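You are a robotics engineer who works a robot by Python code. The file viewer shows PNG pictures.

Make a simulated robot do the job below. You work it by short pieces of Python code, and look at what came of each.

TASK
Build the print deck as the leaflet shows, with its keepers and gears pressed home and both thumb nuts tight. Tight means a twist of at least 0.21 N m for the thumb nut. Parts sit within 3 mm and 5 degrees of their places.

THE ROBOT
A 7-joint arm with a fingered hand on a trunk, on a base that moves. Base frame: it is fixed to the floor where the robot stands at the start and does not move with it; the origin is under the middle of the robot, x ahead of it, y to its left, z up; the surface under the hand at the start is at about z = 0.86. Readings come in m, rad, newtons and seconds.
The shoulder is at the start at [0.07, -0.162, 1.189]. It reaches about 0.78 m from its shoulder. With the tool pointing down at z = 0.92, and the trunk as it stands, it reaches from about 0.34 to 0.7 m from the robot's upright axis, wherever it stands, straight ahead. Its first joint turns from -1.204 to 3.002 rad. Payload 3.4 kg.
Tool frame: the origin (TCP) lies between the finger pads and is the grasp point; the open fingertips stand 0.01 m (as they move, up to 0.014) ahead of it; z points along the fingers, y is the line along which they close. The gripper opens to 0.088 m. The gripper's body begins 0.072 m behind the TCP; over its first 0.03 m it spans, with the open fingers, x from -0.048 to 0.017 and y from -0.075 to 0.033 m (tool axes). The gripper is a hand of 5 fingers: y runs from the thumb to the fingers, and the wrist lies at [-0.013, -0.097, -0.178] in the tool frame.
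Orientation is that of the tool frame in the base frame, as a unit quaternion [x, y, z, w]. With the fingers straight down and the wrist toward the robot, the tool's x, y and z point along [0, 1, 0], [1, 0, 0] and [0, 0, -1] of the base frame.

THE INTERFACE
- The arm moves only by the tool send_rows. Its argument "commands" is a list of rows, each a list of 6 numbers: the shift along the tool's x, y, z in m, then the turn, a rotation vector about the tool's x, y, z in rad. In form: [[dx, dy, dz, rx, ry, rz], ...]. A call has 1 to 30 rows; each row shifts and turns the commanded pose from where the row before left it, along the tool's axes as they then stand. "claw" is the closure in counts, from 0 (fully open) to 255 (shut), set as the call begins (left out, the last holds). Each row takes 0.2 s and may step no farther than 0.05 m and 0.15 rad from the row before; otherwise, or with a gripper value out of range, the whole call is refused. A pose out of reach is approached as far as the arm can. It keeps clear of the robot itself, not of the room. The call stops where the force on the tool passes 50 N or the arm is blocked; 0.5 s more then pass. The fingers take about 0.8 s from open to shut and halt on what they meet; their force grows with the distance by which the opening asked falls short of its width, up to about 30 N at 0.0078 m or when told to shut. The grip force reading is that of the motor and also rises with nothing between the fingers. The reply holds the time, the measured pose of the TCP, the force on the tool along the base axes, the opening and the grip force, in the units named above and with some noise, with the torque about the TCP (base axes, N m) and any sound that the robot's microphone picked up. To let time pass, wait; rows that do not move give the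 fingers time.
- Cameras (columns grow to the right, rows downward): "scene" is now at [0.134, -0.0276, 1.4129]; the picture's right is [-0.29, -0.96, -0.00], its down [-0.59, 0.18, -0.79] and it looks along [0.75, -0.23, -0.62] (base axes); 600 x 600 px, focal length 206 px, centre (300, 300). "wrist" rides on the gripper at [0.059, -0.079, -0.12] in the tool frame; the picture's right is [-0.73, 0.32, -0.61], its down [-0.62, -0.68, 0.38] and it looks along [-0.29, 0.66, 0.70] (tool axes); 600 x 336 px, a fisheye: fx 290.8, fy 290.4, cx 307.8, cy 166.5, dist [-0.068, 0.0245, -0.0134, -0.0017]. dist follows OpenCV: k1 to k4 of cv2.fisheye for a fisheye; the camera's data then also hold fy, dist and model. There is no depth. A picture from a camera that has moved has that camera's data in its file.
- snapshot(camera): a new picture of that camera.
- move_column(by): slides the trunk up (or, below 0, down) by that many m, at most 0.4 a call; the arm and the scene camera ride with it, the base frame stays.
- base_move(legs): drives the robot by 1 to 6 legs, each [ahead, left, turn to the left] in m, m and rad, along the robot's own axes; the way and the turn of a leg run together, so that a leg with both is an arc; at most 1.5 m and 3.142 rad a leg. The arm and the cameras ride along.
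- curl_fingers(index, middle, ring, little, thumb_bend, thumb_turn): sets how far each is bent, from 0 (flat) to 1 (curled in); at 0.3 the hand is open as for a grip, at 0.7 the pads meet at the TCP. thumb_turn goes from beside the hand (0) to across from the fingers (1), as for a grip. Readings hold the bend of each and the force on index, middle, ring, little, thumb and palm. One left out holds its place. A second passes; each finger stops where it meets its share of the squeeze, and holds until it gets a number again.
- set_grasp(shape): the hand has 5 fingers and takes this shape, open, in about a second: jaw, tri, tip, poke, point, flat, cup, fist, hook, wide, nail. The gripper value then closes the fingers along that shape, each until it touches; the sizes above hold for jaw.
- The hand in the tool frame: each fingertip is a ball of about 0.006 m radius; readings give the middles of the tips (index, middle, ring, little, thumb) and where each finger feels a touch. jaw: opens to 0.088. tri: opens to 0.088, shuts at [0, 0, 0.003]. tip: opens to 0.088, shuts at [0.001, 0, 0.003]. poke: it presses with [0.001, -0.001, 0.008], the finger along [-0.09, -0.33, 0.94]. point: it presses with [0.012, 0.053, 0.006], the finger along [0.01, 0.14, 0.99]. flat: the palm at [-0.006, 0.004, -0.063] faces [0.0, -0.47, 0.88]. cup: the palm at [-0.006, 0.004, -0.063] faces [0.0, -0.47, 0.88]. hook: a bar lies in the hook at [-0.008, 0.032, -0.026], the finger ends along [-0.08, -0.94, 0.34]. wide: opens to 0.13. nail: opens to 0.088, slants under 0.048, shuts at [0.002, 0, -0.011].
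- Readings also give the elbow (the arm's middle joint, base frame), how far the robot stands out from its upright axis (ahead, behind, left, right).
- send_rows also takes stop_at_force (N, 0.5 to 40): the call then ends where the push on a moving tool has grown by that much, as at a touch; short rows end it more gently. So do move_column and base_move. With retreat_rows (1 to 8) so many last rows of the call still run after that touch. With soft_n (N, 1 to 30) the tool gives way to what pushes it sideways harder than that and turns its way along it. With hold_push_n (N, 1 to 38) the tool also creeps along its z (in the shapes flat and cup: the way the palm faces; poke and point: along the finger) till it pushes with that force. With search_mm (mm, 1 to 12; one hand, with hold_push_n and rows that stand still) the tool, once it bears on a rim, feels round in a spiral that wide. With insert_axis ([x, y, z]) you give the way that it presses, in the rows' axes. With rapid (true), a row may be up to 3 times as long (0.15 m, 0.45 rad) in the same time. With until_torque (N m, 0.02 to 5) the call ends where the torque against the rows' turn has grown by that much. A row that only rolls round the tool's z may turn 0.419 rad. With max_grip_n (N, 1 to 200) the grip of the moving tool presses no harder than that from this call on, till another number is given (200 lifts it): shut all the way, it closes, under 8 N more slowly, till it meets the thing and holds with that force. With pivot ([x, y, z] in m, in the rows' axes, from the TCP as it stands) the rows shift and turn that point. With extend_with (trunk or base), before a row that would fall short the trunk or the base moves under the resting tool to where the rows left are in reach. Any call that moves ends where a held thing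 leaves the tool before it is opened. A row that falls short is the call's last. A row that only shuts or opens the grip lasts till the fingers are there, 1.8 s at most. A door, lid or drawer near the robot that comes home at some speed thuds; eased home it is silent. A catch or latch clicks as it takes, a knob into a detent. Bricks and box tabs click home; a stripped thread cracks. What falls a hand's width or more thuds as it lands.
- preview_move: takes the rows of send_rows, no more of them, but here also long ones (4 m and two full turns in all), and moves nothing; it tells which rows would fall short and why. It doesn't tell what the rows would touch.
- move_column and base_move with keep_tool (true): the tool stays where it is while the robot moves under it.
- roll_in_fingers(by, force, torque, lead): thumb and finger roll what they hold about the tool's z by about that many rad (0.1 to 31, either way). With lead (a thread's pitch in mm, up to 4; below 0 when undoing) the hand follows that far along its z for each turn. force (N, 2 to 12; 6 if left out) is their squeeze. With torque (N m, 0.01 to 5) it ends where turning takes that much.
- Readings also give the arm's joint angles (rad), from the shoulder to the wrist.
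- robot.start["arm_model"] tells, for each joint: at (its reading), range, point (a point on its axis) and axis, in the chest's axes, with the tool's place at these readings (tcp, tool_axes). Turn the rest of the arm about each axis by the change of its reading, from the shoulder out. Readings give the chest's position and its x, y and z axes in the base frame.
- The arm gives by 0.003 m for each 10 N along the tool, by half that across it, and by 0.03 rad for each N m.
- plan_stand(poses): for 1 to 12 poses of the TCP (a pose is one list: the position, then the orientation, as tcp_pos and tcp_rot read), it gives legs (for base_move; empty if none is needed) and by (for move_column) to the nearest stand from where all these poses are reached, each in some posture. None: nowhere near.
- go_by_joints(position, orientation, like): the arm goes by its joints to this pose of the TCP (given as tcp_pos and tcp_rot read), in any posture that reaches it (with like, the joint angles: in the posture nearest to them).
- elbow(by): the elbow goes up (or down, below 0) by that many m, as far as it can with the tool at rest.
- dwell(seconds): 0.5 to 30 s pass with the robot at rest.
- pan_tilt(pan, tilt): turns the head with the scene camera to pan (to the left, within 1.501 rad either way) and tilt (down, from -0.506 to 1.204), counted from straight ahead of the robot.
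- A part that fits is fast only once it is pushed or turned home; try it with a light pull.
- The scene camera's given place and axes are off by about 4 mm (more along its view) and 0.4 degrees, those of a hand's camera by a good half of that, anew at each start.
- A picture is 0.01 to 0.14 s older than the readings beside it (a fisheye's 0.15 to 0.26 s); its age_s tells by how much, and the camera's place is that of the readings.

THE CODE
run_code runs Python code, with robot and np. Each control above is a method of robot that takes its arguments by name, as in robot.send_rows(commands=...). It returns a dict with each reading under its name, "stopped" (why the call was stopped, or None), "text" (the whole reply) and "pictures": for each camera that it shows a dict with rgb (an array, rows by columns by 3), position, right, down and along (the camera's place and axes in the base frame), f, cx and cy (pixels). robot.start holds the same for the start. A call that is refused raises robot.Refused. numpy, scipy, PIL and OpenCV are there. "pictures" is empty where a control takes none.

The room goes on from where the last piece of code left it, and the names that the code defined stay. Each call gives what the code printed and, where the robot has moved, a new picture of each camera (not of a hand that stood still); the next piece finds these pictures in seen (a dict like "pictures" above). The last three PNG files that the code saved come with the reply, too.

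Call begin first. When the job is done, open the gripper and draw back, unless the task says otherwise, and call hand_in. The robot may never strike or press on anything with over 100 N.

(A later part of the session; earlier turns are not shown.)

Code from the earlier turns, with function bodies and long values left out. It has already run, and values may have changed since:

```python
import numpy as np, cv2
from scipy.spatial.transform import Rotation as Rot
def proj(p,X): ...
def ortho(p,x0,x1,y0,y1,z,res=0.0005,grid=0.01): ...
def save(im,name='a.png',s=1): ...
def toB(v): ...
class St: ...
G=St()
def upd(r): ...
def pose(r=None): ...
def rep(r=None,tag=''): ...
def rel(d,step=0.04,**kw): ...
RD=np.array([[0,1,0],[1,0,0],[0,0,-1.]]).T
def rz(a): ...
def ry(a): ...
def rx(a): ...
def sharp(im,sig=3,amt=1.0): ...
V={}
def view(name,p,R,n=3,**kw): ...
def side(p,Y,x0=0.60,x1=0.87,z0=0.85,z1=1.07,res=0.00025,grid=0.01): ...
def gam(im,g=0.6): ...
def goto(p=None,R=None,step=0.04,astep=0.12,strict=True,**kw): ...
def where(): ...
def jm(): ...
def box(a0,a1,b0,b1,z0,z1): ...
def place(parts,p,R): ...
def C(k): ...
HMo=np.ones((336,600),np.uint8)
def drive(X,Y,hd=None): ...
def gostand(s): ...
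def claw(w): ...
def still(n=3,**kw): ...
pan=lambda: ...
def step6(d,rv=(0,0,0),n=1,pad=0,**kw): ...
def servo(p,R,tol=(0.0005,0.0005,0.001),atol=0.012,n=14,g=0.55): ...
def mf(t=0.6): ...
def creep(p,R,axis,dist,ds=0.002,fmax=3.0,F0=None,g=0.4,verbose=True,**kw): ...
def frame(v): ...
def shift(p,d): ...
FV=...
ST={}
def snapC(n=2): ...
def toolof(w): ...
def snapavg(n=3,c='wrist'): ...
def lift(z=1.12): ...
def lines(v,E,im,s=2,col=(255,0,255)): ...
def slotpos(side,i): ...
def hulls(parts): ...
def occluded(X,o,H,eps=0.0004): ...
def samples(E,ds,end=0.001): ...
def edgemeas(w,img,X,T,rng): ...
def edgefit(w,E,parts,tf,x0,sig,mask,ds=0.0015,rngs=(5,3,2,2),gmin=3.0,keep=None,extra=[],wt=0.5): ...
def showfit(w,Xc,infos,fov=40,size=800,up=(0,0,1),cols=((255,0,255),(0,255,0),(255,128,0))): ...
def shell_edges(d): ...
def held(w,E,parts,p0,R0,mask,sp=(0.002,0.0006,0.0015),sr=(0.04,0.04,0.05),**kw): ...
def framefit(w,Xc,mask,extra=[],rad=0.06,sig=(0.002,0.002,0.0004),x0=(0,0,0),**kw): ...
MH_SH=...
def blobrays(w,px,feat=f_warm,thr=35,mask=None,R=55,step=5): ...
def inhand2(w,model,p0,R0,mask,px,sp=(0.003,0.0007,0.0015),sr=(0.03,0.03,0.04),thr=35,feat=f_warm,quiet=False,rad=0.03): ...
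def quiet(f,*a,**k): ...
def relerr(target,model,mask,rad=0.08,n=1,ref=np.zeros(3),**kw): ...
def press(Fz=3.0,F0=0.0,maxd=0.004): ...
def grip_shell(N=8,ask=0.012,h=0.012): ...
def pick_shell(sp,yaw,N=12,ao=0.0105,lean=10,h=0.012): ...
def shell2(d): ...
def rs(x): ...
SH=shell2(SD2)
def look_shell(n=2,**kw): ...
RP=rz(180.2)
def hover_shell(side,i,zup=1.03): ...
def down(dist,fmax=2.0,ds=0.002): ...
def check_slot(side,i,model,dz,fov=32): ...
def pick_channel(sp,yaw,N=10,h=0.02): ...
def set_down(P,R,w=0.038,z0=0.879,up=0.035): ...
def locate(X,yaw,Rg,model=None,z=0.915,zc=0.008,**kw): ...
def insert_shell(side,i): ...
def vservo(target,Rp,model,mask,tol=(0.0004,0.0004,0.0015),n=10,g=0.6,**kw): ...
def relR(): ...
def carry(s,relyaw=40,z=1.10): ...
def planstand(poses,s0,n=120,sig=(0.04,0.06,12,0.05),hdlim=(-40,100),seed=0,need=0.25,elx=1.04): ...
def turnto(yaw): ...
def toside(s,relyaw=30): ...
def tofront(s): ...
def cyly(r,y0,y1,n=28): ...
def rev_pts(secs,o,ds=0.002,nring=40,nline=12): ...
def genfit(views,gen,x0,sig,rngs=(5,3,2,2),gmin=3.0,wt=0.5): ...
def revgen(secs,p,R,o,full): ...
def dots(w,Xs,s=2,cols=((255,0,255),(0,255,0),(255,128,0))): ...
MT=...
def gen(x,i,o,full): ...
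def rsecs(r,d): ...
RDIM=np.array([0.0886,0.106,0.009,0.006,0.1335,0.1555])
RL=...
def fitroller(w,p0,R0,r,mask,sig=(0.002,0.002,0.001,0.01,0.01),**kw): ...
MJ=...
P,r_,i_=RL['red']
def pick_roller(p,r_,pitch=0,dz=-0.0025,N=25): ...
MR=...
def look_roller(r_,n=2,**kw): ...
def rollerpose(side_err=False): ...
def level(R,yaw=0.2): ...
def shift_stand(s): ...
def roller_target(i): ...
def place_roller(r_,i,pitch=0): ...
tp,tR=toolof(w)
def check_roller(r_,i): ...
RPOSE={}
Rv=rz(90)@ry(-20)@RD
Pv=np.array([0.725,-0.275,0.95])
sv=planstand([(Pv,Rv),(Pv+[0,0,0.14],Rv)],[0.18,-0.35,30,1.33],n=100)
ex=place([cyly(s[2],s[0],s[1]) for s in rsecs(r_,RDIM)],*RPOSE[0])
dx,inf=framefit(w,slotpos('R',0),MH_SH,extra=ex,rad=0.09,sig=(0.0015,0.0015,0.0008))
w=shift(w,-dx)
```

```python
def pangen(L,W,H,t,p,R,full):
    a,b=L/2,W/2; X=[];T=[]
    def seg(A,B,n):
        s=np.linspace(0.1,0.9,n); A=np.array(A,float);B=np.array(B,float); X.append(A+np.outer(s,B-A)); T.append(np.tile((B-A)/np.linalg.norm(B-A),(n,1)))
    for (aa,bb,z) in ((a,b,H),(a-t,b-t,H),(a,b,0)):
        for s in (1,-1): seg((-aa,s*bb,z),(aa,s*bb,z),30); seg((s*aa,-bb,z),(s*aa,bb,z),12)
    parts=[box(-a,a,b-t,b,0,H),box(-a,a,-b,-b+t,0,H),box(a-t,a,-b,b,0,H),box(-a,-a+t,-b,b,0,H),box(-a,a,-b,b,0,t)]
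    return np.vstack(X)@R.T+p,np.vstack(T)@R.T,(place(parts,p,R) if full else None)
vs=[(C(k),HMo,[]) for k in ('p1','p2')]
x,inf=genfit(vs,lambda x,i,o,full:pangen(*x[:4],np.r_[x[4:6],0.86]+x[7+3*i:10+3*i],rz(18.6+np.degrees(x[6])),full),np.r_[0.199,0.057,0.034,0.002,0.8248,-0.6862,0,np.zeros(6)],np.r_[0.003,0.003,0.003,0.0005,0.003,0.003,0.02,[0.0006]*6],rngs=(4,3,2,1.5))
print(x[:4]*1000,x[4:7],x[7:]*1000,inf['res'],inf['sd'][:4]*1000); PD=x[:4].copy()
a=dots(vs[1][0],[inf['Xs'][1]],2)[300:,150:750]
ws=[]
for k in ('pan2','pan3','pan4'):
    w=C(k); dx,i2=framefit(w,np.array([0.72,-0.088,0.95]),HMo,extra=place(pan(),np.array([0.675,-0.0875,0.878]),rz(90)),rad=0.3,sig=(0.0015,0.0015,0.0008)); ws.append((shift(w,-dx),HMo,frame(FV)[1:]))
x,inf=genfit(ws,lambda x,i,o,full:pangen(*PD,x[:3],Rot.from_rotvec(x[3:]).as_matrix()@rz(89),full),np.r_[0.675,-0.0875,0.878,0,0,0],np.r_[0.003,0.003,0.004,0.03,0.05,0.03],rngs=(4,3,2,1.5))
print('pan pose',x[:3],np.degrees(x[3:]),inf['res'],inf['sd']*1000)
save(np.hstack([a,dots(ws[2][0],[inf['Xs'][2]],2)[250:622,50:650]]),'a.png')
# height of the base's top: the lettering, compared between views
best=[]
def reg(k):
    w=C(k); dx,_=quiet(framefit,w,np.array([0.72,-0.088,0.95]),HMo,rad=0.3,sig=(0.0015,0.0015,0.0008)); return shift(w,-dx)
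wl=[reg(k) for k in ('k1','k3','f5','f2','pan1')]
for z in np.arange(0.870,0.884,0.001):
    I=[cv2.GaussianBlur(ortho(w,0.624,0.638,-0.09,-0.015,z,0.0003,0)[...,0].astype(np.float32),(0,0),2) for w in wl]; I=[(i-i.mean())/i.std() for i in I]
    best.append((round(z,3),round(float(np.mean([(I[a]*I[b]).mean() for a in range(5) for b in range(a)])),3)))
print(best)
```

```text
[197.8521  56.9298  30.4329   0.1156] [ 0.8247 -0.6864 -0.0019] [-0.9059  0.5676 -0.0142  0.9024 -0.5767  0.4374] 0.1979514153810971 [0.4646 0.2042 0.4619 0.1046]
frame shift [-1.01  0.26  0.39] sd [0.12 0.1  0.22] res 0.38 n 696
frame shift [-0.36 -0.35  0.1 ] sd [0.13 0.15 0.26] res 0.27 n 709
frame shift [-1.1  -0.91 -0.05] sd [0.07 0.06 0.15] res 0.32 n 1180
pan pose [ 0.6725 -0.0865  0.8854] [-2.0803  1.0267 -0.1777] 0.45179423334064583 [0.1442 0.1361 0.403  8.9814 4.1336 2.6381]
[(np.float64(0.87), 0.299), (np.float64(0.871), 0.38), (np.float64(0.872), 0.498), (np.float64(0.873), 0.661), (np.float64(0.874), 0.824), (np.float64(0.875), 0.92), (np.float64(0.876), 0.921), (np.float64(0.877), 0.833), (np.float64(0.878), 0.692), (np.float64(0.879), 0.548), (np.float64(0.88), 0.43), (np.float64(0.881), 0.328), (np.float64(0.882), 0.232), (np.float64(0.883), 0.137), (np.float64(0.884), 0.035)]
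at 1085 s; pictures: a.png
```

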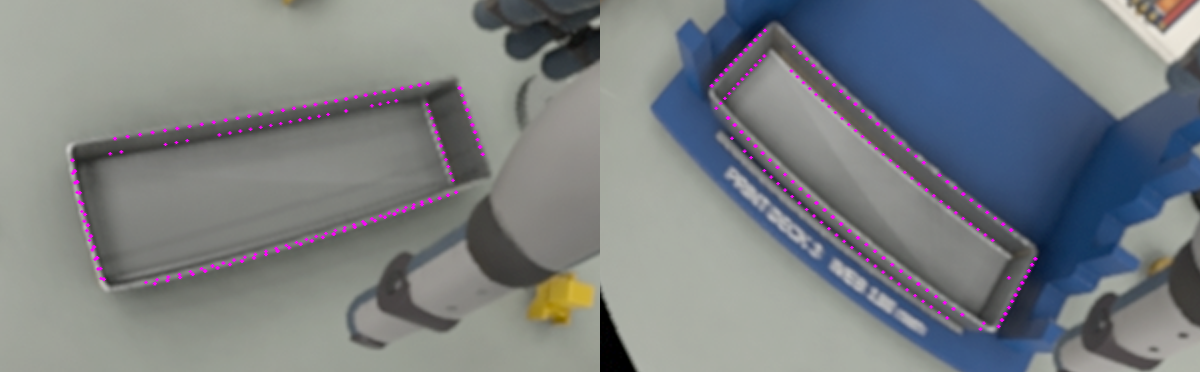

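```python
goto(Pv+[0,0,0.15],Rv); carry([0.06,0.15,-5,1.28],20)
R=rz(0)@ry(-30)@RD
goto([0.58,-0.06,1.03],R); view('q1',[0.60,-0.055,0.92],R); jm()
goto([0.58,-0.06,0.97],R); goto([0.585,-0.24,0.97],R); view('q2',[0.60,-0.245,0.935],R); jm()
goto([0.58,-0.24,1.0],R)
def reg(k,mask=MH_SH,Xc=np.array([0.67,-0.088,0.92])):
    w=C(k); ex=place([cyly(s[2],s[0],s[1]) for s in rsecs(r_,RDIM)],*RPOSE[0])+place(pan(),np.array([0.675,-0.0875,0.879]),rz(90))
    dx,_=framefit(w,Xc,mask,rad=0.3,sig=(0.0015,0.0015,0.0008),extra=ex); return shift(w,-dx)
w1,w2=reg('q1'),reg('q2')
save(np.hstack([showfit(w1,[0.648,0.0,0.895],[],26,750),showfit(w2,[0.648,-0.18,0.895],[],26,750)]),'a.png')
```

```text
q [ 1.077  1.136 -1.166  2.248  0.642 -0.946  0.93 ] margin 0.27 stand [ 0.059  0.148 -2.636  1.283]
q [ 0.578  0.866 -1.157  1.813 -0.344 -0.82   1.506] margin 0.59 stand [ 0.059  0.148 -2.636  1.281]
q [ 0.496  1.145 -0.958  1.511 -0.382 -0.246  1.677] margin 0.25 stand [ 0.059  0.148 -2.636  1.28 ]
frame shift [-3.09  0.21 -0.83] sd [0.17 0.06 0.1 ] res 0.54 n 584
frame shift [-1.8   1.58 -0.22] sd [0.55 0.07 0.12] res 0.52 n 535
at 1103 s; pictures: scene, wrist, a.png
```

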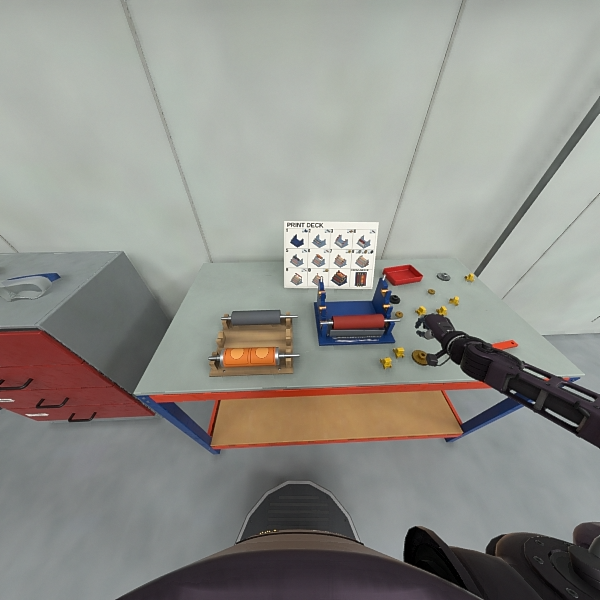

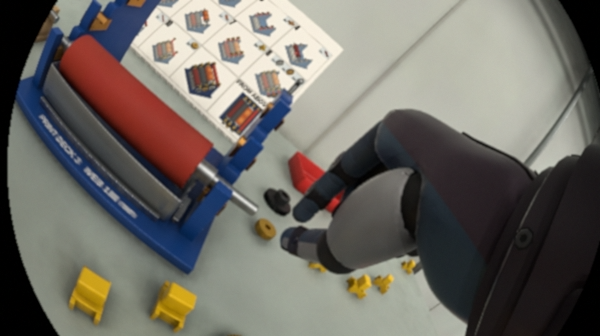

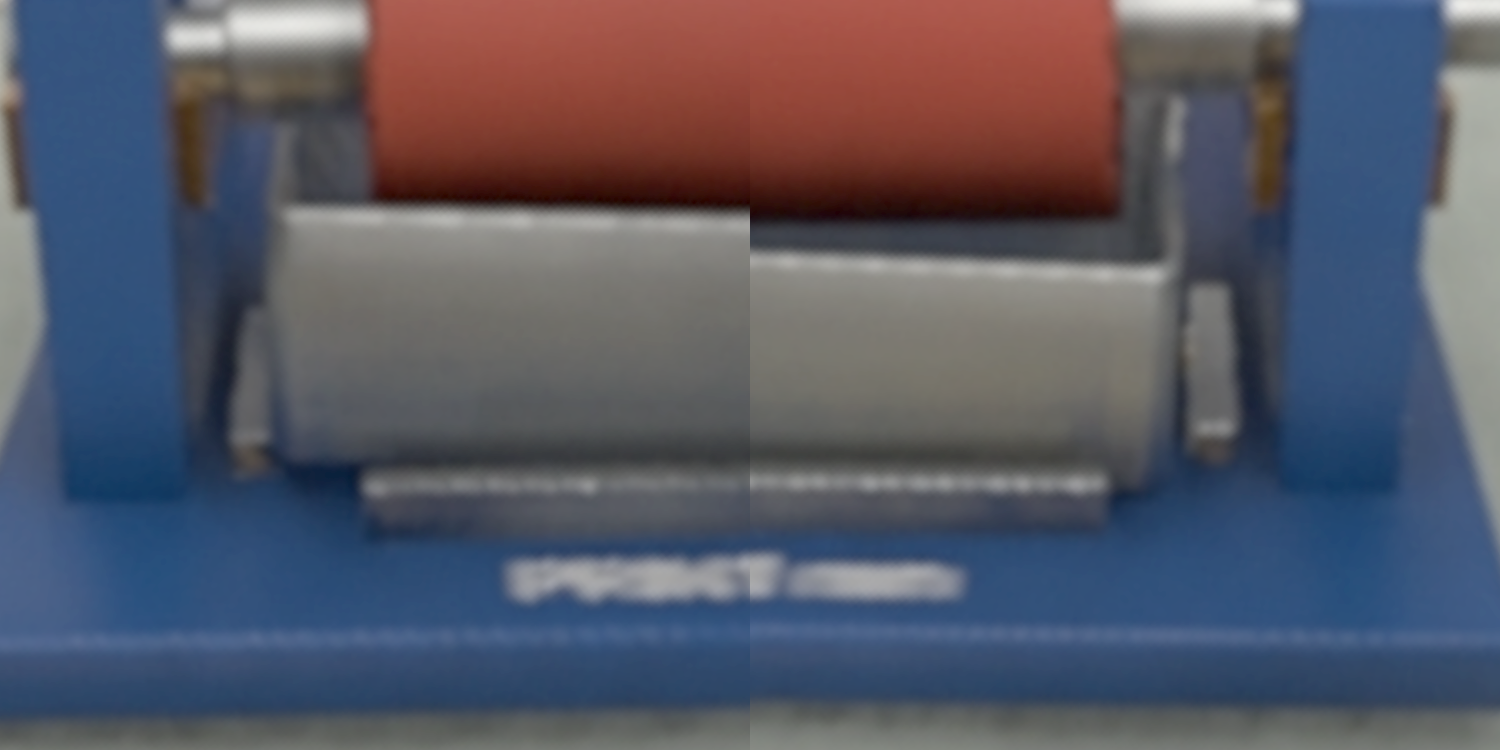

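```python
def front(p,X,y0,y1,z0,z1,res=0.0001,grid=0.005):
    ys=np.arange(y1,y0,-res); zs=np.arange(z1,z0,-res); Y,Z=np.meshgrid(ys,zs)
    uv=proj(p,np.stack([np.full_like(Y,X),Y,Z],-1)).astype(np.float32)
    im=np.ascontiguousarray(gam(cv2.remap(p['rgb'],uv[...,0],uv[...,1],cv2.INTER_CUBIC),0.6))
    for y in np.arange(np.ceil(y0/grid)*grid,y1,grid):
        c=int(round((y1-y)/res)); cv2.putText(im,'%.0f'%(y*1000),(c-12,12),0,0.35,(255,0,255),1)
        for z in np.arange(np.ceil(z0/grid)*grid,z1,grid): cv2.circle(im,(c,int(round((z1-z)/res))),1,(255,0,255),-1)
    for z in np.arange(np.ceil(z0/grid)*grid,z1,grid): cv2.putText(im,'%.0f'%(z*1000),(2,int(round((z1-z)/res))+4),0,0.35,(255,0,255),1)
    return im
save(np.hstack([front(w1,0.6485,-0.025,0.045,0.865,0.945),front(w2,0.6455,-0.22,-0.15,0.865,0.945)]),'a.png')
```

```text
at 1103 s; pictures: a.png
```

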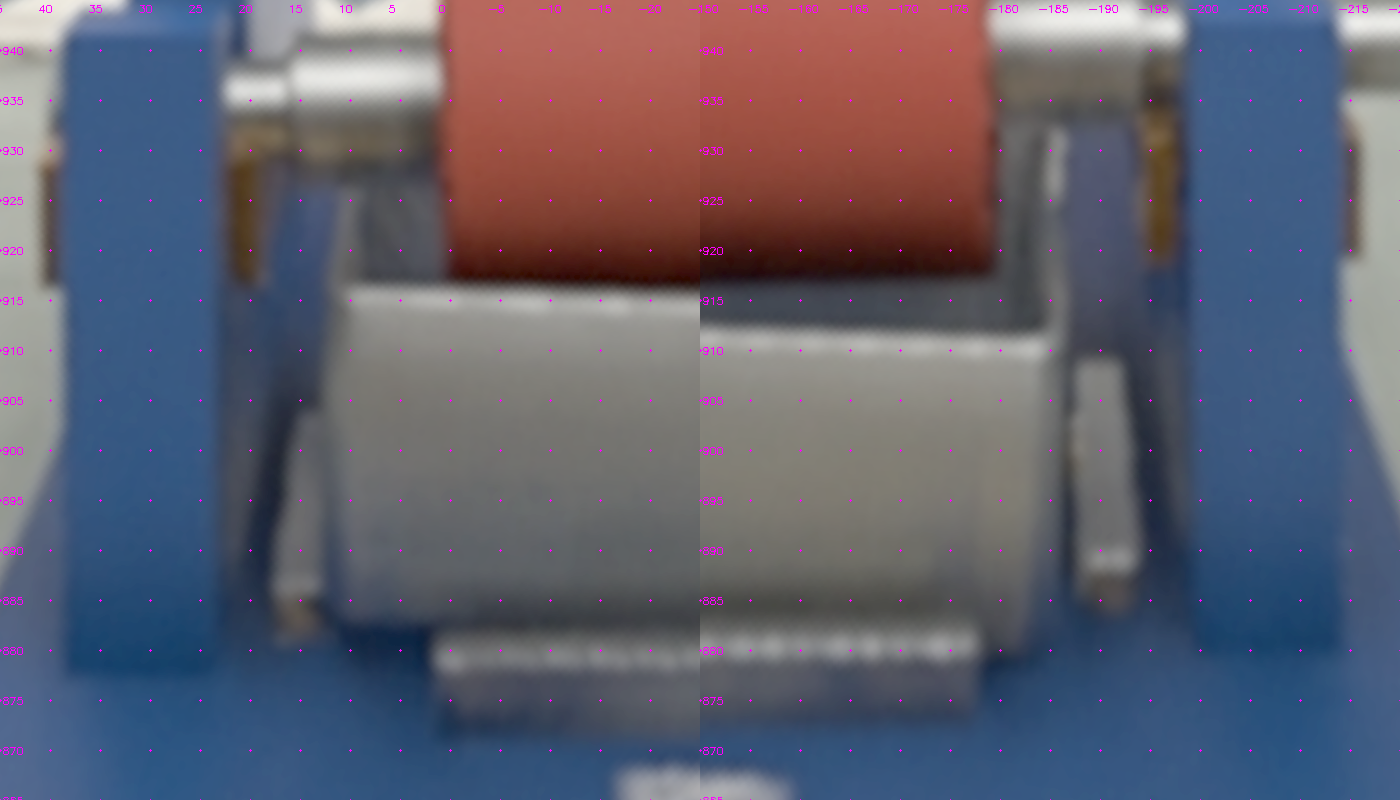

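```python
lift(1.10); goto(None,RD); carry([0.10,0.235,-18,1.335],15)
upd(robot.set_grasp(shape='jaw')); still(4,claw=claw(2*r_+0.014))
P=np.array([0.6745,-0.0895,0.9285])
goto(P+[0,0,0.17],RD); goto(P+[0,0,0.06],RD); jm()
pick_roller(P,r_,dz=-0.001); look_roller(r_)
rel([0,0,0.05],step=0.012); goto([0.625,-0.09,1.02],step=0.02)
drive(0.067,0.616); look_roller(r_); rep()
Tg=RL['red'][0]+[0,0.001,0]; R=level(RD)
goto(Tg+[0,0,0.11]-R@G.hp,R,step=0.02); goto(Tg+[0,0,0.03]-R@G.hp,R,step=0.015); servo(Tg+[0,0,0.025]-R@G.hp,R,tol=(.001,.001,.003),n=5)
for k in range(14):
    left=pose()[0][2]-Tg[2]
    step6([0,0,-(0.005 if left>0.009 else 0.0015)],n=2); F=mf(0.5)
    if F[2]>-1.5 or np.linalg.norm(F[:2])>6: break
print(left,F); rep()
```

```text
q [ 1.335  1.002 -1.281  2.087  1.026 -1.264  0.843] margin 0.15 stand [  0.103   0.235 -18.449   1.335]
q [ 1.124  0.52  -1.344  1.115  1.002 -0.784  0.372] margin 0.63 stand [  0.103   0.235 -18.449   1.336]
   d [ -0.3  -0.8 -35.1] F [ 0.4 -0.4 -0.1]
 t=1128 p [ 0.6744 -0.0903  0.9302] F [-0.6 -0.7  0.4] T [0.02 0.03 0.16] w 0.0368 ff [12.0, 7.2, 2.9, 2.6, 24.6, 0.0] stop: None 
[[0.0057, 0.0276, 0.0023], [-0.0092, 0.0284, 0.0032], [-0.023, 0.0284, 0.0006], [-0.037, 0.0254, -0.0096], [-0.0008, -0.029, 0.0033]]
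[-0.1552 -0.161  -9.27  ]
 t=1131 p [ 0.6748 -0.0901  0.9343] F [-0.5 -0.9 -9.1] T [0.   0.   0.06] w 0.0367 ff [12.8, 7.1, 2.4, 2.1, 25.2, 0.0] stop: None 
roller shift [-1.2  0.9  1. ] deg [-1.71 -1.39] sd [0.14 0.15 0.24] res 0.30 n 118
  in hand [ 1.7 -1.1  0.7] axis [0.999 0.026 0.029]
roller shift [ 0.4  0.1 -0.4] deg [-0.26 -0.38] sd [0.14 0.15 0.22] res 0.32 n 121
  in hand [ 1.8 -0.7  1.1] axis [0.999 0.033 0.033]
 t=1137 p [0.5878 0.2876 1.0196] F [-0.   0.4 -8.8] T [-0.03 -0.01 -0.03] w 0.0362 ff [13.2, 7.4, 2.9, 2.2, 26.0, 0.1] stop: None 
-9.999999999976694e-05 [ 0.6414 -1.0036 -1.02  ]
 t=1154 p [0.6445 0.2805 0.9081] F [ 0.9 -1.2 -1.1] T [-0.08 -0.02  0.01] w 0.0365 ff [13.5, 7.5, 3.2, 2.9, 25.2, 0.0] stop: None
at 1154 s; pictures: scene, wrist
```

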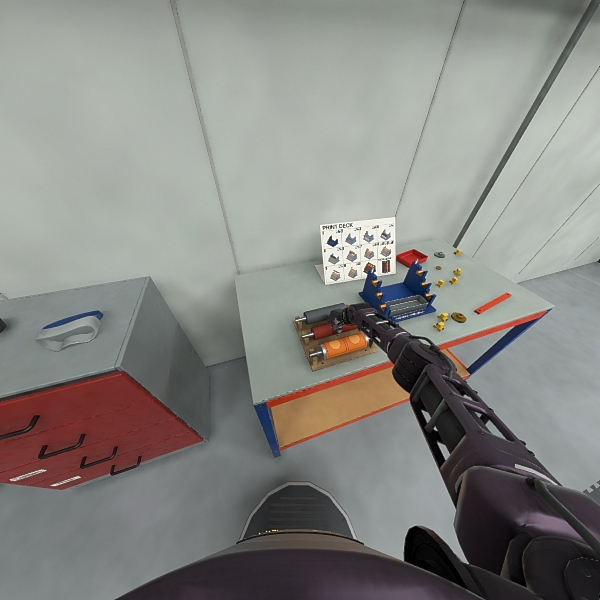

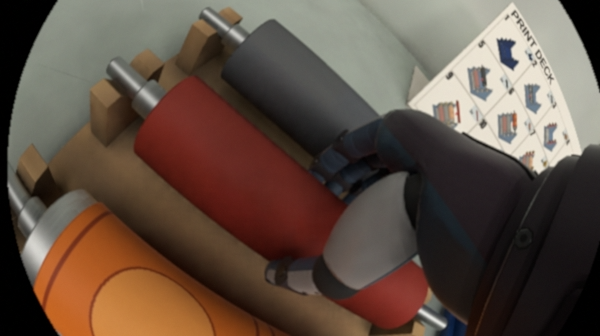

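```python
still(6,claw=claw(2*r_+0.014)); rel([0,0,0.06],step=0.015)
carry(ST['L'],40); upd(robot.set_grasp(shape='tip')); still(4,claw=claw(0.034))
def pull_shell(side,i,hgrip=0.0075,ao=0.0105):
    S0=slotpos(side,i); Rg=rz(90.2)@rx(-10)@RD; G.RS=Rg.T@RP; tip=np.array([0.0008,0,0.003])
    T=S0+[0,0,-0.0295+hgrip]+RP@[ao,0,0]-Rg@tip
    still(3,claw=claw(0.034))
    p0=pose()[0]; zup=max(1.04,T[2]+0.07,p0[2]); goto(np.r_[p0[:2],zup],step=0.03); goto(np.r_[T[:2],zup],Rg,step=0.03)
    goto(T+[0,0,0.035],Rg,step=0.02)
    w=snapC(1); dx,inf=quiet(framefit,w,S0,MT,extra=place(SH,S0+[0,0,-0.03],RP),rad=0.08,sig=(0.0015,0.0015,0.0006)); tp,tR=toolof(w)
    e=T+dx+[0,0,0.035]-tp; step6(e*[0.8,0.8,0],n=2)
    d,F,st=down(0.035-e[2],fmax=3.0)
    if st and F[2]>1: step6([0,0,0.001])
    assert d>0.035-e[2]-0.004
    still(8,claw=255,max_grip_n=12); rep(); G.p0=tip+G.RS@[-ao,0,-hgrip]
    R0=pose()[1]; r=upd(robot.send_rows(commands=[list(map(float,R0.T@np.array([0,0,0.004])))+[0,0,0]]*11,stop_at_force=6)); rep()
    assert not r['stopped'] and G.last['gripper_width']>0.015
    look_shell(1)
def park_shell(xy):
    R=RP@G.hR.T; p=np.r_[xy,0.86]-R@G.hp; p0=pose()[0]
    goto(np.r_[p0[0],p0[1],max(p0[2],1.0)],step=0.03); goto(np.r_[p[:2],max(p0[2],1.0)],R,step=0.03); goto(p+[0,0,0.008],R,step=0.025)
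    creep(p+[0,0,0.008],R,[0,0,-1],0.013,ds=0.0015,fmax=1.2,verbose=1,g=0.1)
    still(5,claw=claw(0.036)); rel([0,0,0.04],step=0.012)
PARK={('L',2):[0.555,0.085],('L',1):[0.555,0.02],('L',0):[0.555,-0.045]}
for i in (2,1,0):
    pull_shell('L',i,hgrip=0.0095 if i==0 else 0.0075); assert G.res<0.7
    park_shell(PARK['L',i]); jm()
```

```text
q [ 1.161  1.026 -1.223  1.909  1.306 -0.986  0.159] margin 0.43 stand [ 0.161 -0.083 31.742  1.366]
  down 31.2 of 31.5 mm F [-0.2  0.1 -0.5] T [-0.02 -0.01 -0.06] [0.1, 0.0, 0.1, 0.0, 0.0, 0.1]  []
 t=1185 p [0.7534 0.0321 0.9935] F [1.  0.1 0.8] T [ 0.03 -0.01  0.02] w 0.0192 ff [10.9, 0.0, 0.0, 0.0, 10.8, 0.0] stop: None 
 t=1188 p [0.7541 0.0323 1.0369] F [-0.4 -0.  -1.2] T [-0.03  0.01 -0.01] w 0.0188 ff [10.8, 0.0, 0.1, 0.0, 10.9, 0.1] stop: None 
in hand: p [-4.6  0.5 14.8] rot [2.6 3.8 1.9] res 0.32 n 108
   d [ 0.5 -0.2 -9.7] F [ 0.8 -0.   2.2]
q [ 0.59   0.752 -1.347  1.862  0.37  -0.684  0.211] margin 0.65 stand [ 0.161 -0.083 31.627  1.365]
  down 31.9 of 32.7 mm F [-0.4  0.2 -0. ] T [-0.01 -0.01 -0.01] [0.1, 0.0, 0.1, 0.1, 0.0, 0.0]  []
 t=1216 p [0.7055 0.0318 0.9562] F [0.7 3.4 2.3] T [ 0.02 -0.07  0.01] w 0.0166 ff [13.3, 0.0, 0.0, 1.6, 10.9, 0.0] stop: None 
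 t=1218 p [0.7064 0.0307 0.9996] F [-0.6 -0.2 -0.5] T [-0.02 -0.01  0.01] w 0.0165 ff [11.8, 0.1, 0.0, 0.0, 11.8, 0.1] stop: None 
in hand: p [-7.3 -0.5 14.4] rot [0.7 2.7 1.5] res 0.23 n 86
   d [-0.5  0.1 -8.8] F [ 0.5 -0.6  3.2]
q [ 0.487  0.918 -1.3    1.97   0.382 -0.639  0.19 ] margin 0.54 stand [ 0.161 -0.083 31.627  1.366]
  down 33.3 of 33.7 mm F [-0.4  0.2  0.5] T [ 0.02 -0.02  0.  ] [0.0, 0.0, 0.0, 0.6, 0.1, 0.0]  []
 t=1250 p [0.6605 0.0321 0.9254] F [-1.3  0.8  0.4] T [-0.05 -0.08  0.06] w 0.0194 ff [10.7, 0.0, 0.1, 1.4, 10.7, 0.0] stop: None 
 t=1252 p [0.6604 0.0313 0.9683] F [ 0.5 -0.9 -1.1] T [-0.02  0.02  0.03] w 0.0193 ff [10.9, 0.0, 0.1, 0.0, 10.8, 0.1] stop: None 
in hand: p [-8.7 -0.4 15.9] rot [0.  6.8 0.4] res 0.24 n 77
   d [ 1.5  0.9 -8.5] F [ 0.3 -0.7  2.9]
q [ 0.323  1.089 -1.243  2.07   0.162 -0.565  0.307] margin 0.44 stand [ 0.161 -0.083 31.627  1.364]
at 1267 s; pictures: scene, wrist
```

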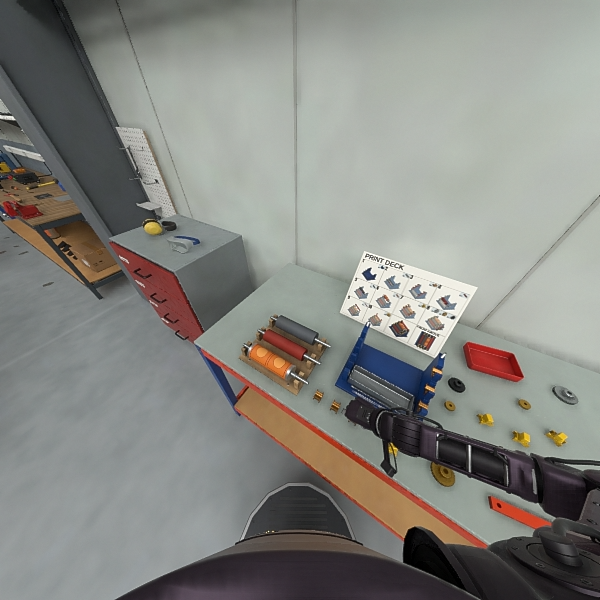

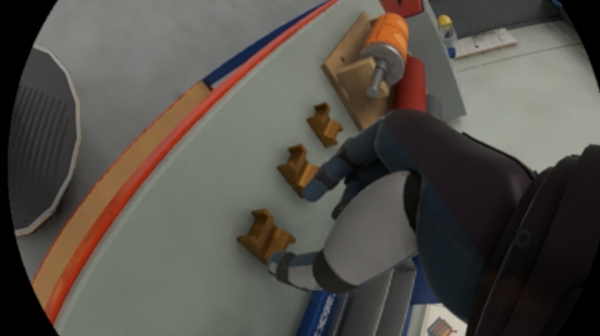

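```python
carry(ST['R'],45)
PARK.update({('R',2):[0.66,-0.31],('R',1):[0.66,-0.375],('R',0):[0.66,-0.44]})
for i in (2,1,0):
    pull_shell('R',i,hgrip=0.0085 if i==0 else 0.007); assert G.res<0.7
    park_shell(PARK['R',i]); jm()
```

```text
!! short [ 0.0022  0.0024 -0.0332] 0.0 ['out of reach, approached as far as the arm can: row 5 (row 5: joint 4 at its end (1 is at the shoulder); short by 0.035 m and 0.0 rad)'] [0.597, 1.326, -1.138, 2.517, 0.592, -0.859, 0.236]
Traceback (most recent call last):
  File "code99", line 2, in <module>
    carry(ST['R'],45)
    ~~~~~^^^^^^^^^^^^
  File "code74", line 15, in carry
    lift(z); p,R=pose(); x,y,h,_=where()
    ~~~~^^^
  File "code49", line 4, in lift
    if p[2]<z-0.005: goto(np.r_[p[:2],z],R)
                     ~~~~^^^^^^^^^^^^^^^^^^
Short
at 1268 s; pictures: scene, wrist
```

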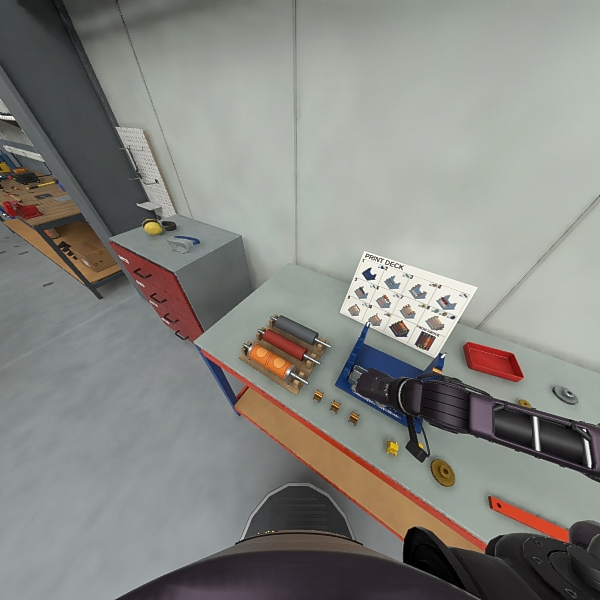

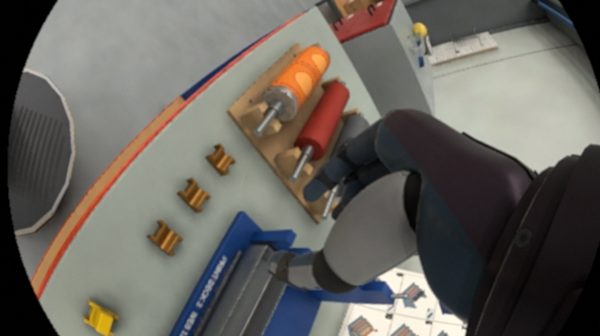

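```python
goto([0.65,0.02,1.10],rz(80)@RD); print(toB(G.last['elbow'])); r=upd(robot.elbow(by=0.1)); print(toB(G.last['elbow'])); jm()
def carry(s,relyaw=40,z=1.10):
    """lift, bring the hand before the chest keeping its lean, drive"""
    lift(1.03); p,R=pose(); x,y,h,_=where()
    T=np.array([x,y,0])+rz(h)@np.array([0.50,-0.16,0])
    d=(T-p)*[1,1,0]; near=np.linalg.norm((p-[x,y,0])[:2])<0.47
    goto(np.r_[(p+(d*min(1,0.06/np.linalg.norm(d)) if near else 0))[:2],max(z,p[2])],R,step=0.03)
    goto(T+[0,0,max(z,p[2])],turnto(h+relyaw),step=0.03,astep=0.1)
    if G.last['joint angles'][0]<1.35: upd(robot.elbow(by=0.06))
    gostand(s); jm()
carry(ST['R'],45)
PARK.update({('R',2):[0.66,-0.31],('R',1):[0.66,-0.375],('R',0):[0.66,-0.44]})
for i in (2,1,0):
    pull_shell('R',i,hgrip=0.0085 if i==0 else 0.007); assert G.res<0.7
    park_shell(PARK['R',i]); jm()
```

```text
[ 0.5708 -0.3278  1.2765]
[ 0.5879 -0.3151  1.3754]
q [ 1.607  1.079 -2.004  1.969  1.347 -0.555  0.122] margin 0.54 stand [ 0.161 -0.083 31.627  1.382]
q [ 1.614  0.993 -1.967  1.874  1.36  -0.586  0.192] margin 0.59 stand [ 0.176 -0.322 31.57   1.374]
  down 35.4 of 34.0 mm F [-0.1 -0.1  0.2] T [ 0.01  0.03 -0.03] [0.0, 0.1, 0.0, 0.1, 0.0, 0.0]  []
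 t=1288 p [ 0.7516 -0.2088  0.9915] F [ 0.7  0.7 -0.3] T [0.   0.   0.01] w 0.0187 ff [10.9, 0.1, 0.0, 0.1, 10.6, 0.0] stop: None 
 t=1291 p [ 0.7524 -0.2085  1.0354] F [ 0.4 -0.4 -0.7] T [-0.01  0.03  0.  ] w 0.0181 ff [10.7, 0.0, 0.1, 0.0, 10.6, 0.1] stop: None 
in hand: p [-6.2  0.1 12.3] rot [1.2 1.5 2.1] res 0.34 n 106
   d [-0.6  0.1 -8.6] F [-0.2  0.3  1.5]
q [ 1.04   1.101 -1.95   1.681  1.004 -0.098 -0.195] margin 0.1 stand [ 0.176 -0.323 31.57   1.371]
  down 19.8 of 35.3 mm F [-0.2  0.2  0.4] T [0.03 0.   0.  ] [0.0, 0.0, 0.0, 1.0, 0.0, 0.0] stopped in row 12: the force on the tool []
Traceback (most recent call last):
  File "code100", line 15, in <module>
    pull_shell('R',i,hgrip=0.0085 if i==0 else 0.007); assert G.res<0.7
    ~~~~~~~~~~^^^^^^^^^^^^^^^^^^^^^^^^^^^^^^^^^^^^^^^
  File "code98", line 14, in pull_shell
    assert d>0.035-e[2]-0.004
           ^^^^^^^^^^^^^^^^^^
AssertionError
at 1314 s; pictures: scene, wrist
```

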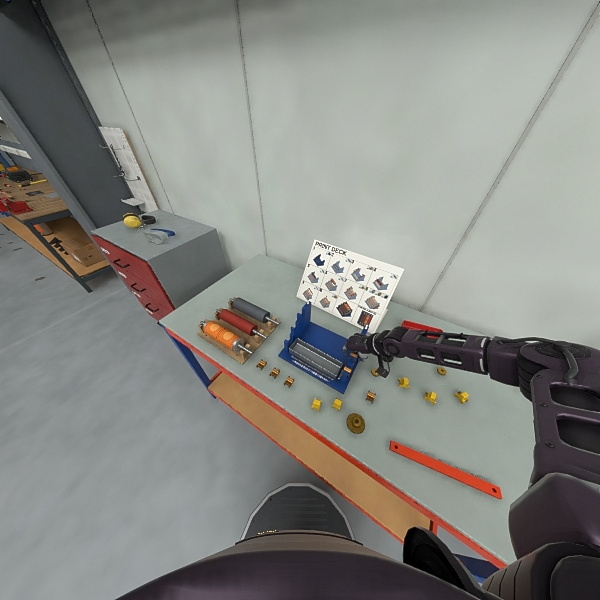

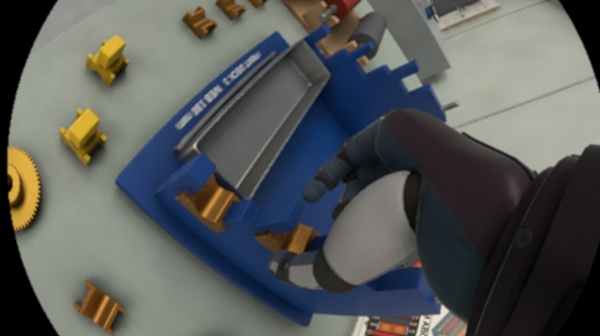

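```python
rel([0,0,0.07],step=0.02)
Rg=rz(90)@rx(-15)@RD
sR2=planstand([([0.665,-0.208,0.92],Rg),([0.707,-0.208,1.04],Rg),([0.65,-0.44,0.87],Rg),([0.65,-0.375,1.04],Rg)],[0.15,-0.45,32,1.33],n=100)
goto([0.70,-0.21,1.09]); gostand(sR2); jm()
def pull_shell(side,i,hgrip=0.0075,ao=0.0105,lean=15):
    S0=slotpos(side,i); Rg=rz(90.2)@rx(-lean)@RD; G.RS=Rg.T@RP; tip=np.array([0.0008,0,0.003])
    T=S0+[0,0,-0.0295+hgrip]+RP@[ao,0,0]-Rg@tip
    still(3,claw=claw(0.034))
    p0=pose()[0]; zup=max(1.04,T[2]+0.07,p0[2]); goto(np.r_[p0[:2],zup],step=0.03); goto(np.r_[T[:2],zup],Rg,step=0.03)
    goto(T+[0,0,0.035],Rg,step=0.02)
    w=snapC(1); dx,inf=quiet(framefit,w,S0,MT,extra=place(SH,S0+[0,0,-0.03],RP),rad=0.08,sig=(0.0015,0.0015,0.0006)); tp,tR=toolof(w)
    e=T+dx+[0,0,0.035]-tp; step6(e*[0.8,0.8,0],n=2)
    d,F,st=down(0.035-e[2],fmax=3.5)
    if st and F[2]>1: step6([0,0,0.001])
    assert d>0.035-e[2]-0.004
    still(8,claw=255,max_grip_n=12); rep(); G.p0=tip+G.RS@[-ao,0,-hgrip]
    R0=pose()[1]; r=upd(robot.send_rows(commands=[list(map(float,R0.T@np.array([0,0,0.004])))+[0,0,0]]*11,stop_at_force=6)); rep()
    assert not r['stopped'] and G.last['gripper_width']>0.015
    look_shell(1)
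for i in (1,0):
    pull_shell('R',i,hgrip=0.0085 if i==0 else 0.007); assert G.res<0.7
    park_shell(PARK['R',i]); jm()
```

```text
stand [ 0.114 -0.399 17.011  1.311] margin 0.63 elbowX 0.53
q [ 1.7    1.059 -1.89   1.888  1.541 -0.689 -0.251] margin 0.63 stand [ 0.112 -0.397 16.96   1.31 ]
  down 32.0 of 31.3 mm F [0.1 0.2 0.2] T [ 0.03 -0.03  0.01] [0.1, 0.1, 0.0, 0.0, 0.0, 0.0]  []
 t=1333 p [ 0.7072 -0.2067  0.9566] F [ 0.5 -1.2 -0.2] T [ 0.04 -0.03 -0.01] w 0.0207 ff [10.0, 0.0, 0.0, 0.0, 11.4, 0.0] stop: None 
 t=1336 p [ 0.7066 -0.2083  0.9991] F [-0.6 -0.3 -0.8] T [0.03 0.01 0.02] w 0.0198 ff [10.7, 0.0, 0.0, 0.0, 10.8, 0.1] stop: None 
in hand: p [-5.7 -0.3 12.8] rot [0.4 3.8 2.6] res 0.21 n 94
   d [-1.4 -0.9 -7.9] F [0.6 0.1 1.7]
q [ 1.131  0.815 -1.726  1.55   1.375 -0.396 -0.695] margin 0.4 stand [ 0.112 -0.397 16.96   1.31 ]
  down 33.1 of 35.0 mm F [ 0.5 -0.1 -0.1] T [-0.    0.01  0.01] [0.1, 0.1, 0.0, 0.0, 0.0, 0.0]  []
 t=1363 p [ 0.6636 -0.2054  0.925 ] F [ 0.4 -0.3  0.2] T [ 0.01 -0.01  0.04] w 0.0148 ff [13.0, 0.0, 0.0, 0.3, 12.0, 0.0] stop: None 
 t=1366 p [ 0.6621 -0.2046  0.9686] F [-0.2  0.2 -1.8] T [ 0.04  0.01 -0.06] w 0.0142 ff [12.5, 0.1, 0.0, 0.0, 12.7, 0.1] stop: None 
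Traceback (most recent call last):
  File "code101", line 22, in <module>
    pull_shell('R',i,hgrip=0.0085 if i==0 else 0.007); assert G.res<0.7
    ~~~~~~~~~~^^^^^^^^^^^^^^^^^^^^^^^^^^^^^^^^^^^^^^^
  File "code101", line 19, in pull_shell
    assert not r['stopped'] and G.last['gripper_width']>0.015
           ^^^^^^^^^^^^^^^^^^^^^^^^^^^^^^^^^^^^^^^^^^^^^^^^^^
AssertionError
at 1366 s; pictures: scene, wrist
```

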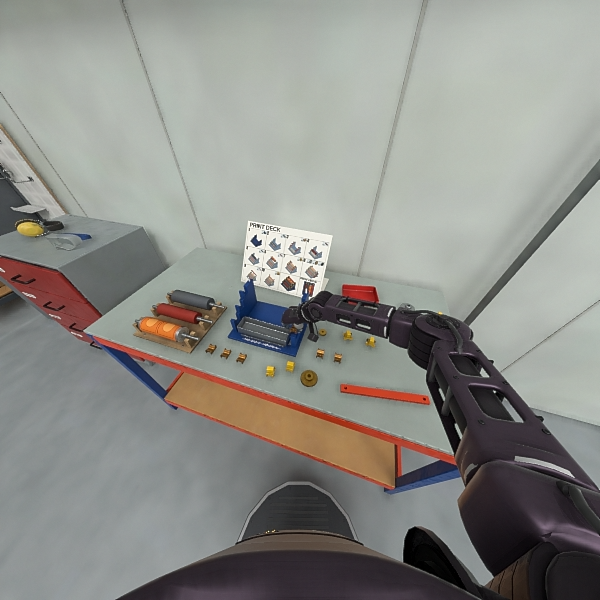

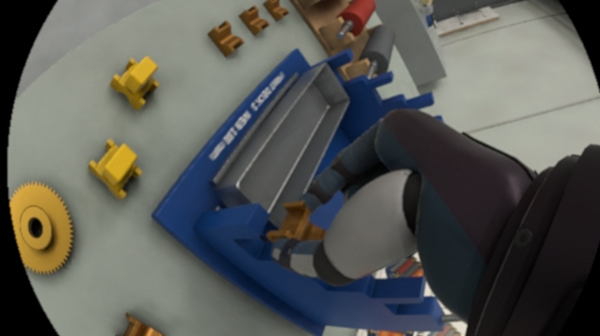

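```python
look_shell(1); print(G.res)
R=RP@G.hR.T; p=np.r_[PARK['R',0],0.86]-R@G.hp
goto([0.655,-0.27,0.965],step=0.015); goto([0.655,-0.44,0.93],R,step=0.02); goto(p+[0,0,0.008],R,step=0.015)
creep(p+[0,0,0.008],R,[0,0,-1],0.013,ds=0.0015,fmax=1.2,verbose=1,g=0.1)
still(5,claw=claw(0.036)); rel([0,0,0.04],step=0.012)
w=snapC(1); save(w,'b.png')
carry([0.10,0.2,-14,1.32],15); goto(None,rz(0)@RD)
upd(robot.set_grasp(shape='jaw')); still(4,claw=claw(0.074))
goto([0.675,-0.087,1.05],RD); goto([0.675,-0.087,0.96],RD); jm()
V['pan5']=snapavg(3)
```

```text
in hand: p [-5.9 -0.7 15.6] rot [-1.2 -0.3  1.9] res 0.20 n 85
0.20300714899444802
   d [-0.1  1.2 -7.8] F [0.1 0.1 2.1]
q [ 1.56   0.892 -1.676  2.103  0.855 -1.325  0.979] margin 0.09 stand [  0.098   0.198 -14.381   1.32 ]
q [ 1.255  0.562 -1.684  1.203  0.983 -0.661  0.702] margin 0.66 stand [  0.098   0.198 -14.381   1.323]
at 1399 s; pictures: scene, wrist, b.png
```

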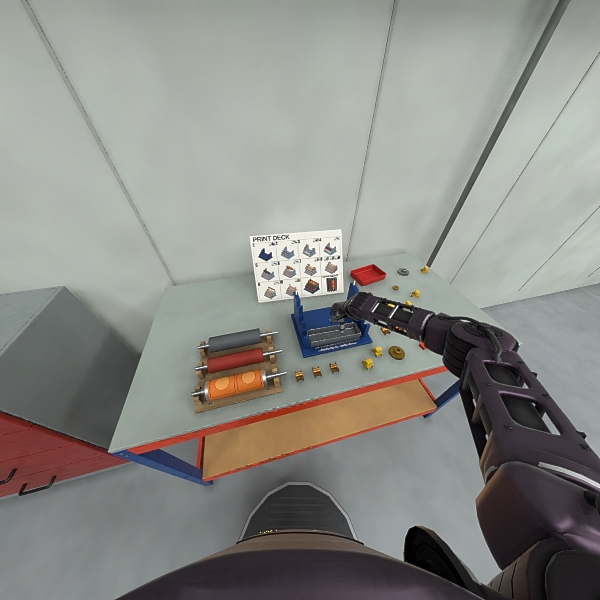

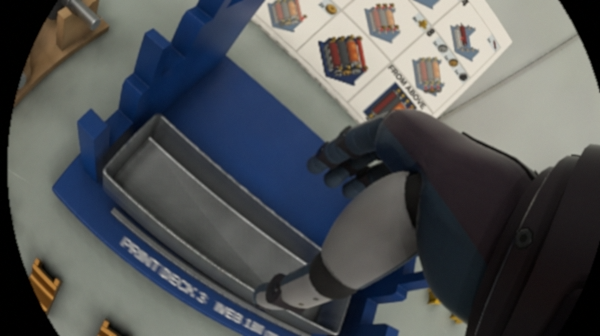

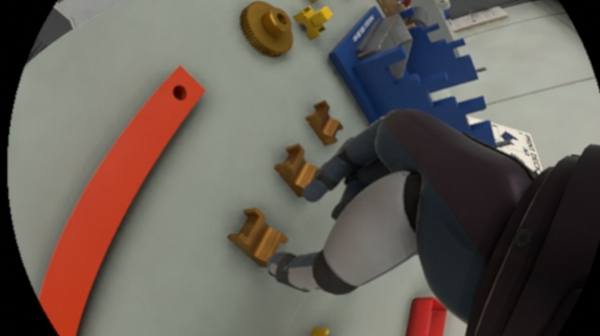

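```python
w=C('pan5'); dx,_=framefit(w,np.array([0.68,0.0,0.93]),MJ,extra=place(pan(),np.array([0.675,-0.0875,0.879]),rz(90)),rad=0.12,sig=(0.0015,0.0015,0.0008))
tp,tR=toolof(w); print('offset of tool reading',(pose()[0]-(tp-dx))*1000)
Rg=rz(0.2)@RD; P=np.array([0.6755+dx[0],-0.0875,0.901])
servo(P+[0,0,0.025],Rg,tol=(.0008,.0008,.002),atol=0.008,n=6); down(0.025,fmax=3)
still(8,claw=255,max_grip_n=6); F=mf(); rep()
for k in range(10):
    step6([np.clip(F[0]*0.0003,-.001,.001),-0.0008,0]); F=mf(0.5); print(pose()[0],np.round(F,1),np.round(toB(G.last['torque']),2))
    if F[1]>3: break
```

```text
frame shift [-1.54  0.34  0.46] sd [0.17 0.13 0.24] res 0.40 n 379
offset of tool reading [-1.4975 -0.3253  0.9015]
  down 23.8 of 25.0 mm F [-0.  -0.   0.4] T [-0.02  0.    0.01] [0.0, 0.1, 0.1, 0.0, 0.0, 0.1]  []
 t=1407 p [ 0.6722 -0.0871  0.9012] F [-0.5  0.5  0.9] T [-0.04  0.02  0.06] w 0.0541 ff [2.2, 2.0, 0.8, 0.0, 5.7, 0.1] stop: None 
[ 0.6721 -0.0877  0.9013] [0.4 0.4 0.2] [-0.02 -0.02  0.03]
[ 0.6739 -0.0878  0.9017] [0.3 0.8 0.2] [0.01 0.01 0.04]
[ 0.6731 -0.0884  0.9012] [ 1.3 -0.   1.1] [-0.03 -0.02  0.04]
[ 0.6731 -0.0886  0.9011] [1.  0.6 1.4] [0.01 0.01 0.07]
[ 0.672  -0.0893  0.9008] [1.2 1.6 1.9] [-0.03  0.01  0.07]
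[ 0.6738 -0.0905  0.9002] [0.7 1.8 1.9] [-0.02  0.06  0.01]
[ 0.6738 -0.0905  0.9002] [1.  1.6 1.8] [-0.    0.04  0.05]
[ 0.674  -0.0933  0.9014] [-0.1  0.4  0.2] [-0.01  0.01  0.  ]
[ 0.674  -0.0921  0.9009] [ 0.   1.1 -0.5] [0.02 0.03 0.03]
[ 0.6733 -0.0919  0.9006] [ 0.3  2.9 -0.2] [0.04 0.   0.05]
at 1418 s; pictures: scene, wrist
```

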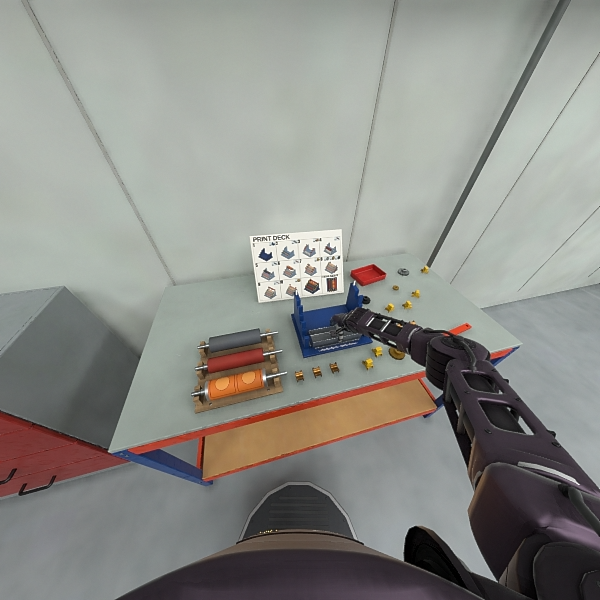

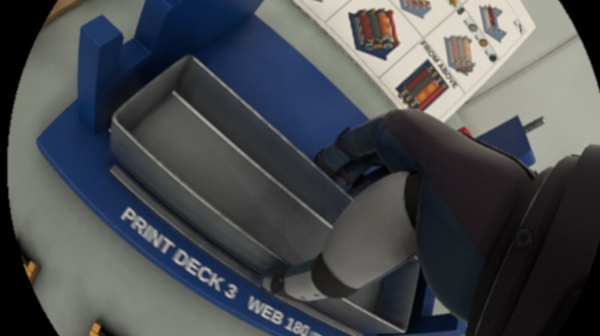

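```python
step6([0,0.0012,0])
for k in range(8):
    step6([0,0,-0.001]); F=mf(0.5); print(pose()[0],np.round(F,1),np.round(toB(G.last['torque']),2))
    if F[2]>4: break
step6([0,0,0.001]); still(5,claw=claw(0.076)); rel([0,0,0.06],step=0.02); goto([0.66,-0.09,1.10])
upd(robot.set_grasp(shape='tip')); still(5,claw=240)
gostand([0.06,0.15,-5,1.28])
R=rz(0)@ry(-30)@RD
goto([0.59,-0.06,1.03],R); view('q3',[0.60,-0.055,0.92],R); jm()
goto([0.58,-0.06,0.97],R); goto([0.585,-0.24,0.97],R); view('q4',[0.60,-0.245,0.935],R); jm()
goto([0.60,-0.24,1.03],R)
def reg(k,mask=MH_SH,Xc=np.array([0.67,-0.088,0.92])):
    w=C(k); ex=G.placed+place(pan(),np.array([0.675,-0.0875,0.876]),rz(90))
    dx,_=framefit(w,Xc,mask,rad=0.3,sig=(0.0015,0.0015,0.0008),extra=ex); return shift(w,-dx)
w1,w2=reg('q3'),reg('q4')
save(np.hstack([front(w1,0.647,-0.025,0.045,0.865,0.945),front(w2,0.647,-0.22,-0.15,0.865,0.945)]),'a.png')
```

```text
[ 0.6739 -0.0925  0.8983] [0.4 1.9 0.4] [ 0.01 -0.02  0.03]
[ 0.674  -0.0927  0.8985] [0.1 2.5 0.2] [-0.01  0.01 -0.02]
[ 0.674  -0.0925  0.8983] [ 0.1  1.6 -0.1] [-0.   -0.02  0.01]
[ 0.6756 -0.0915  0.8983] [0.6 0.3 2.8] [-0.03 -0.03 -0.01]
[ 0.6755 -0.0913  0.8982] [-0.9  0.9  3.6] [-0.02 -0.01  0.  ]
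[ 0.6743 -0.0915  0.8964] [-0.5  0.3  4.6] [-0.03 -0.01  0.01]
q [ 0.918  0.862 -1.607  1.794 -0.363 -0.892  1.772] margin 0.52 stand [ 0.062  0.154 -5.042  1.28 ]
q [ 0.824  1.155 -1.403  1.506 -0.635 -0.311  2.063] margin 0.31 stand [ 0.062  0.154 -5.042  1.278]
frame shift [-2.49  1.12  0.47] sd [0.17 0.05 0.1 ] res 0.51 n 641
frame shift [ 0.27 -0.72  0.8 ] sd [0.44 0.07 0.1 ] res 0.44 n 609
at 1445 s; pictures: scene, wrist, a.png
```

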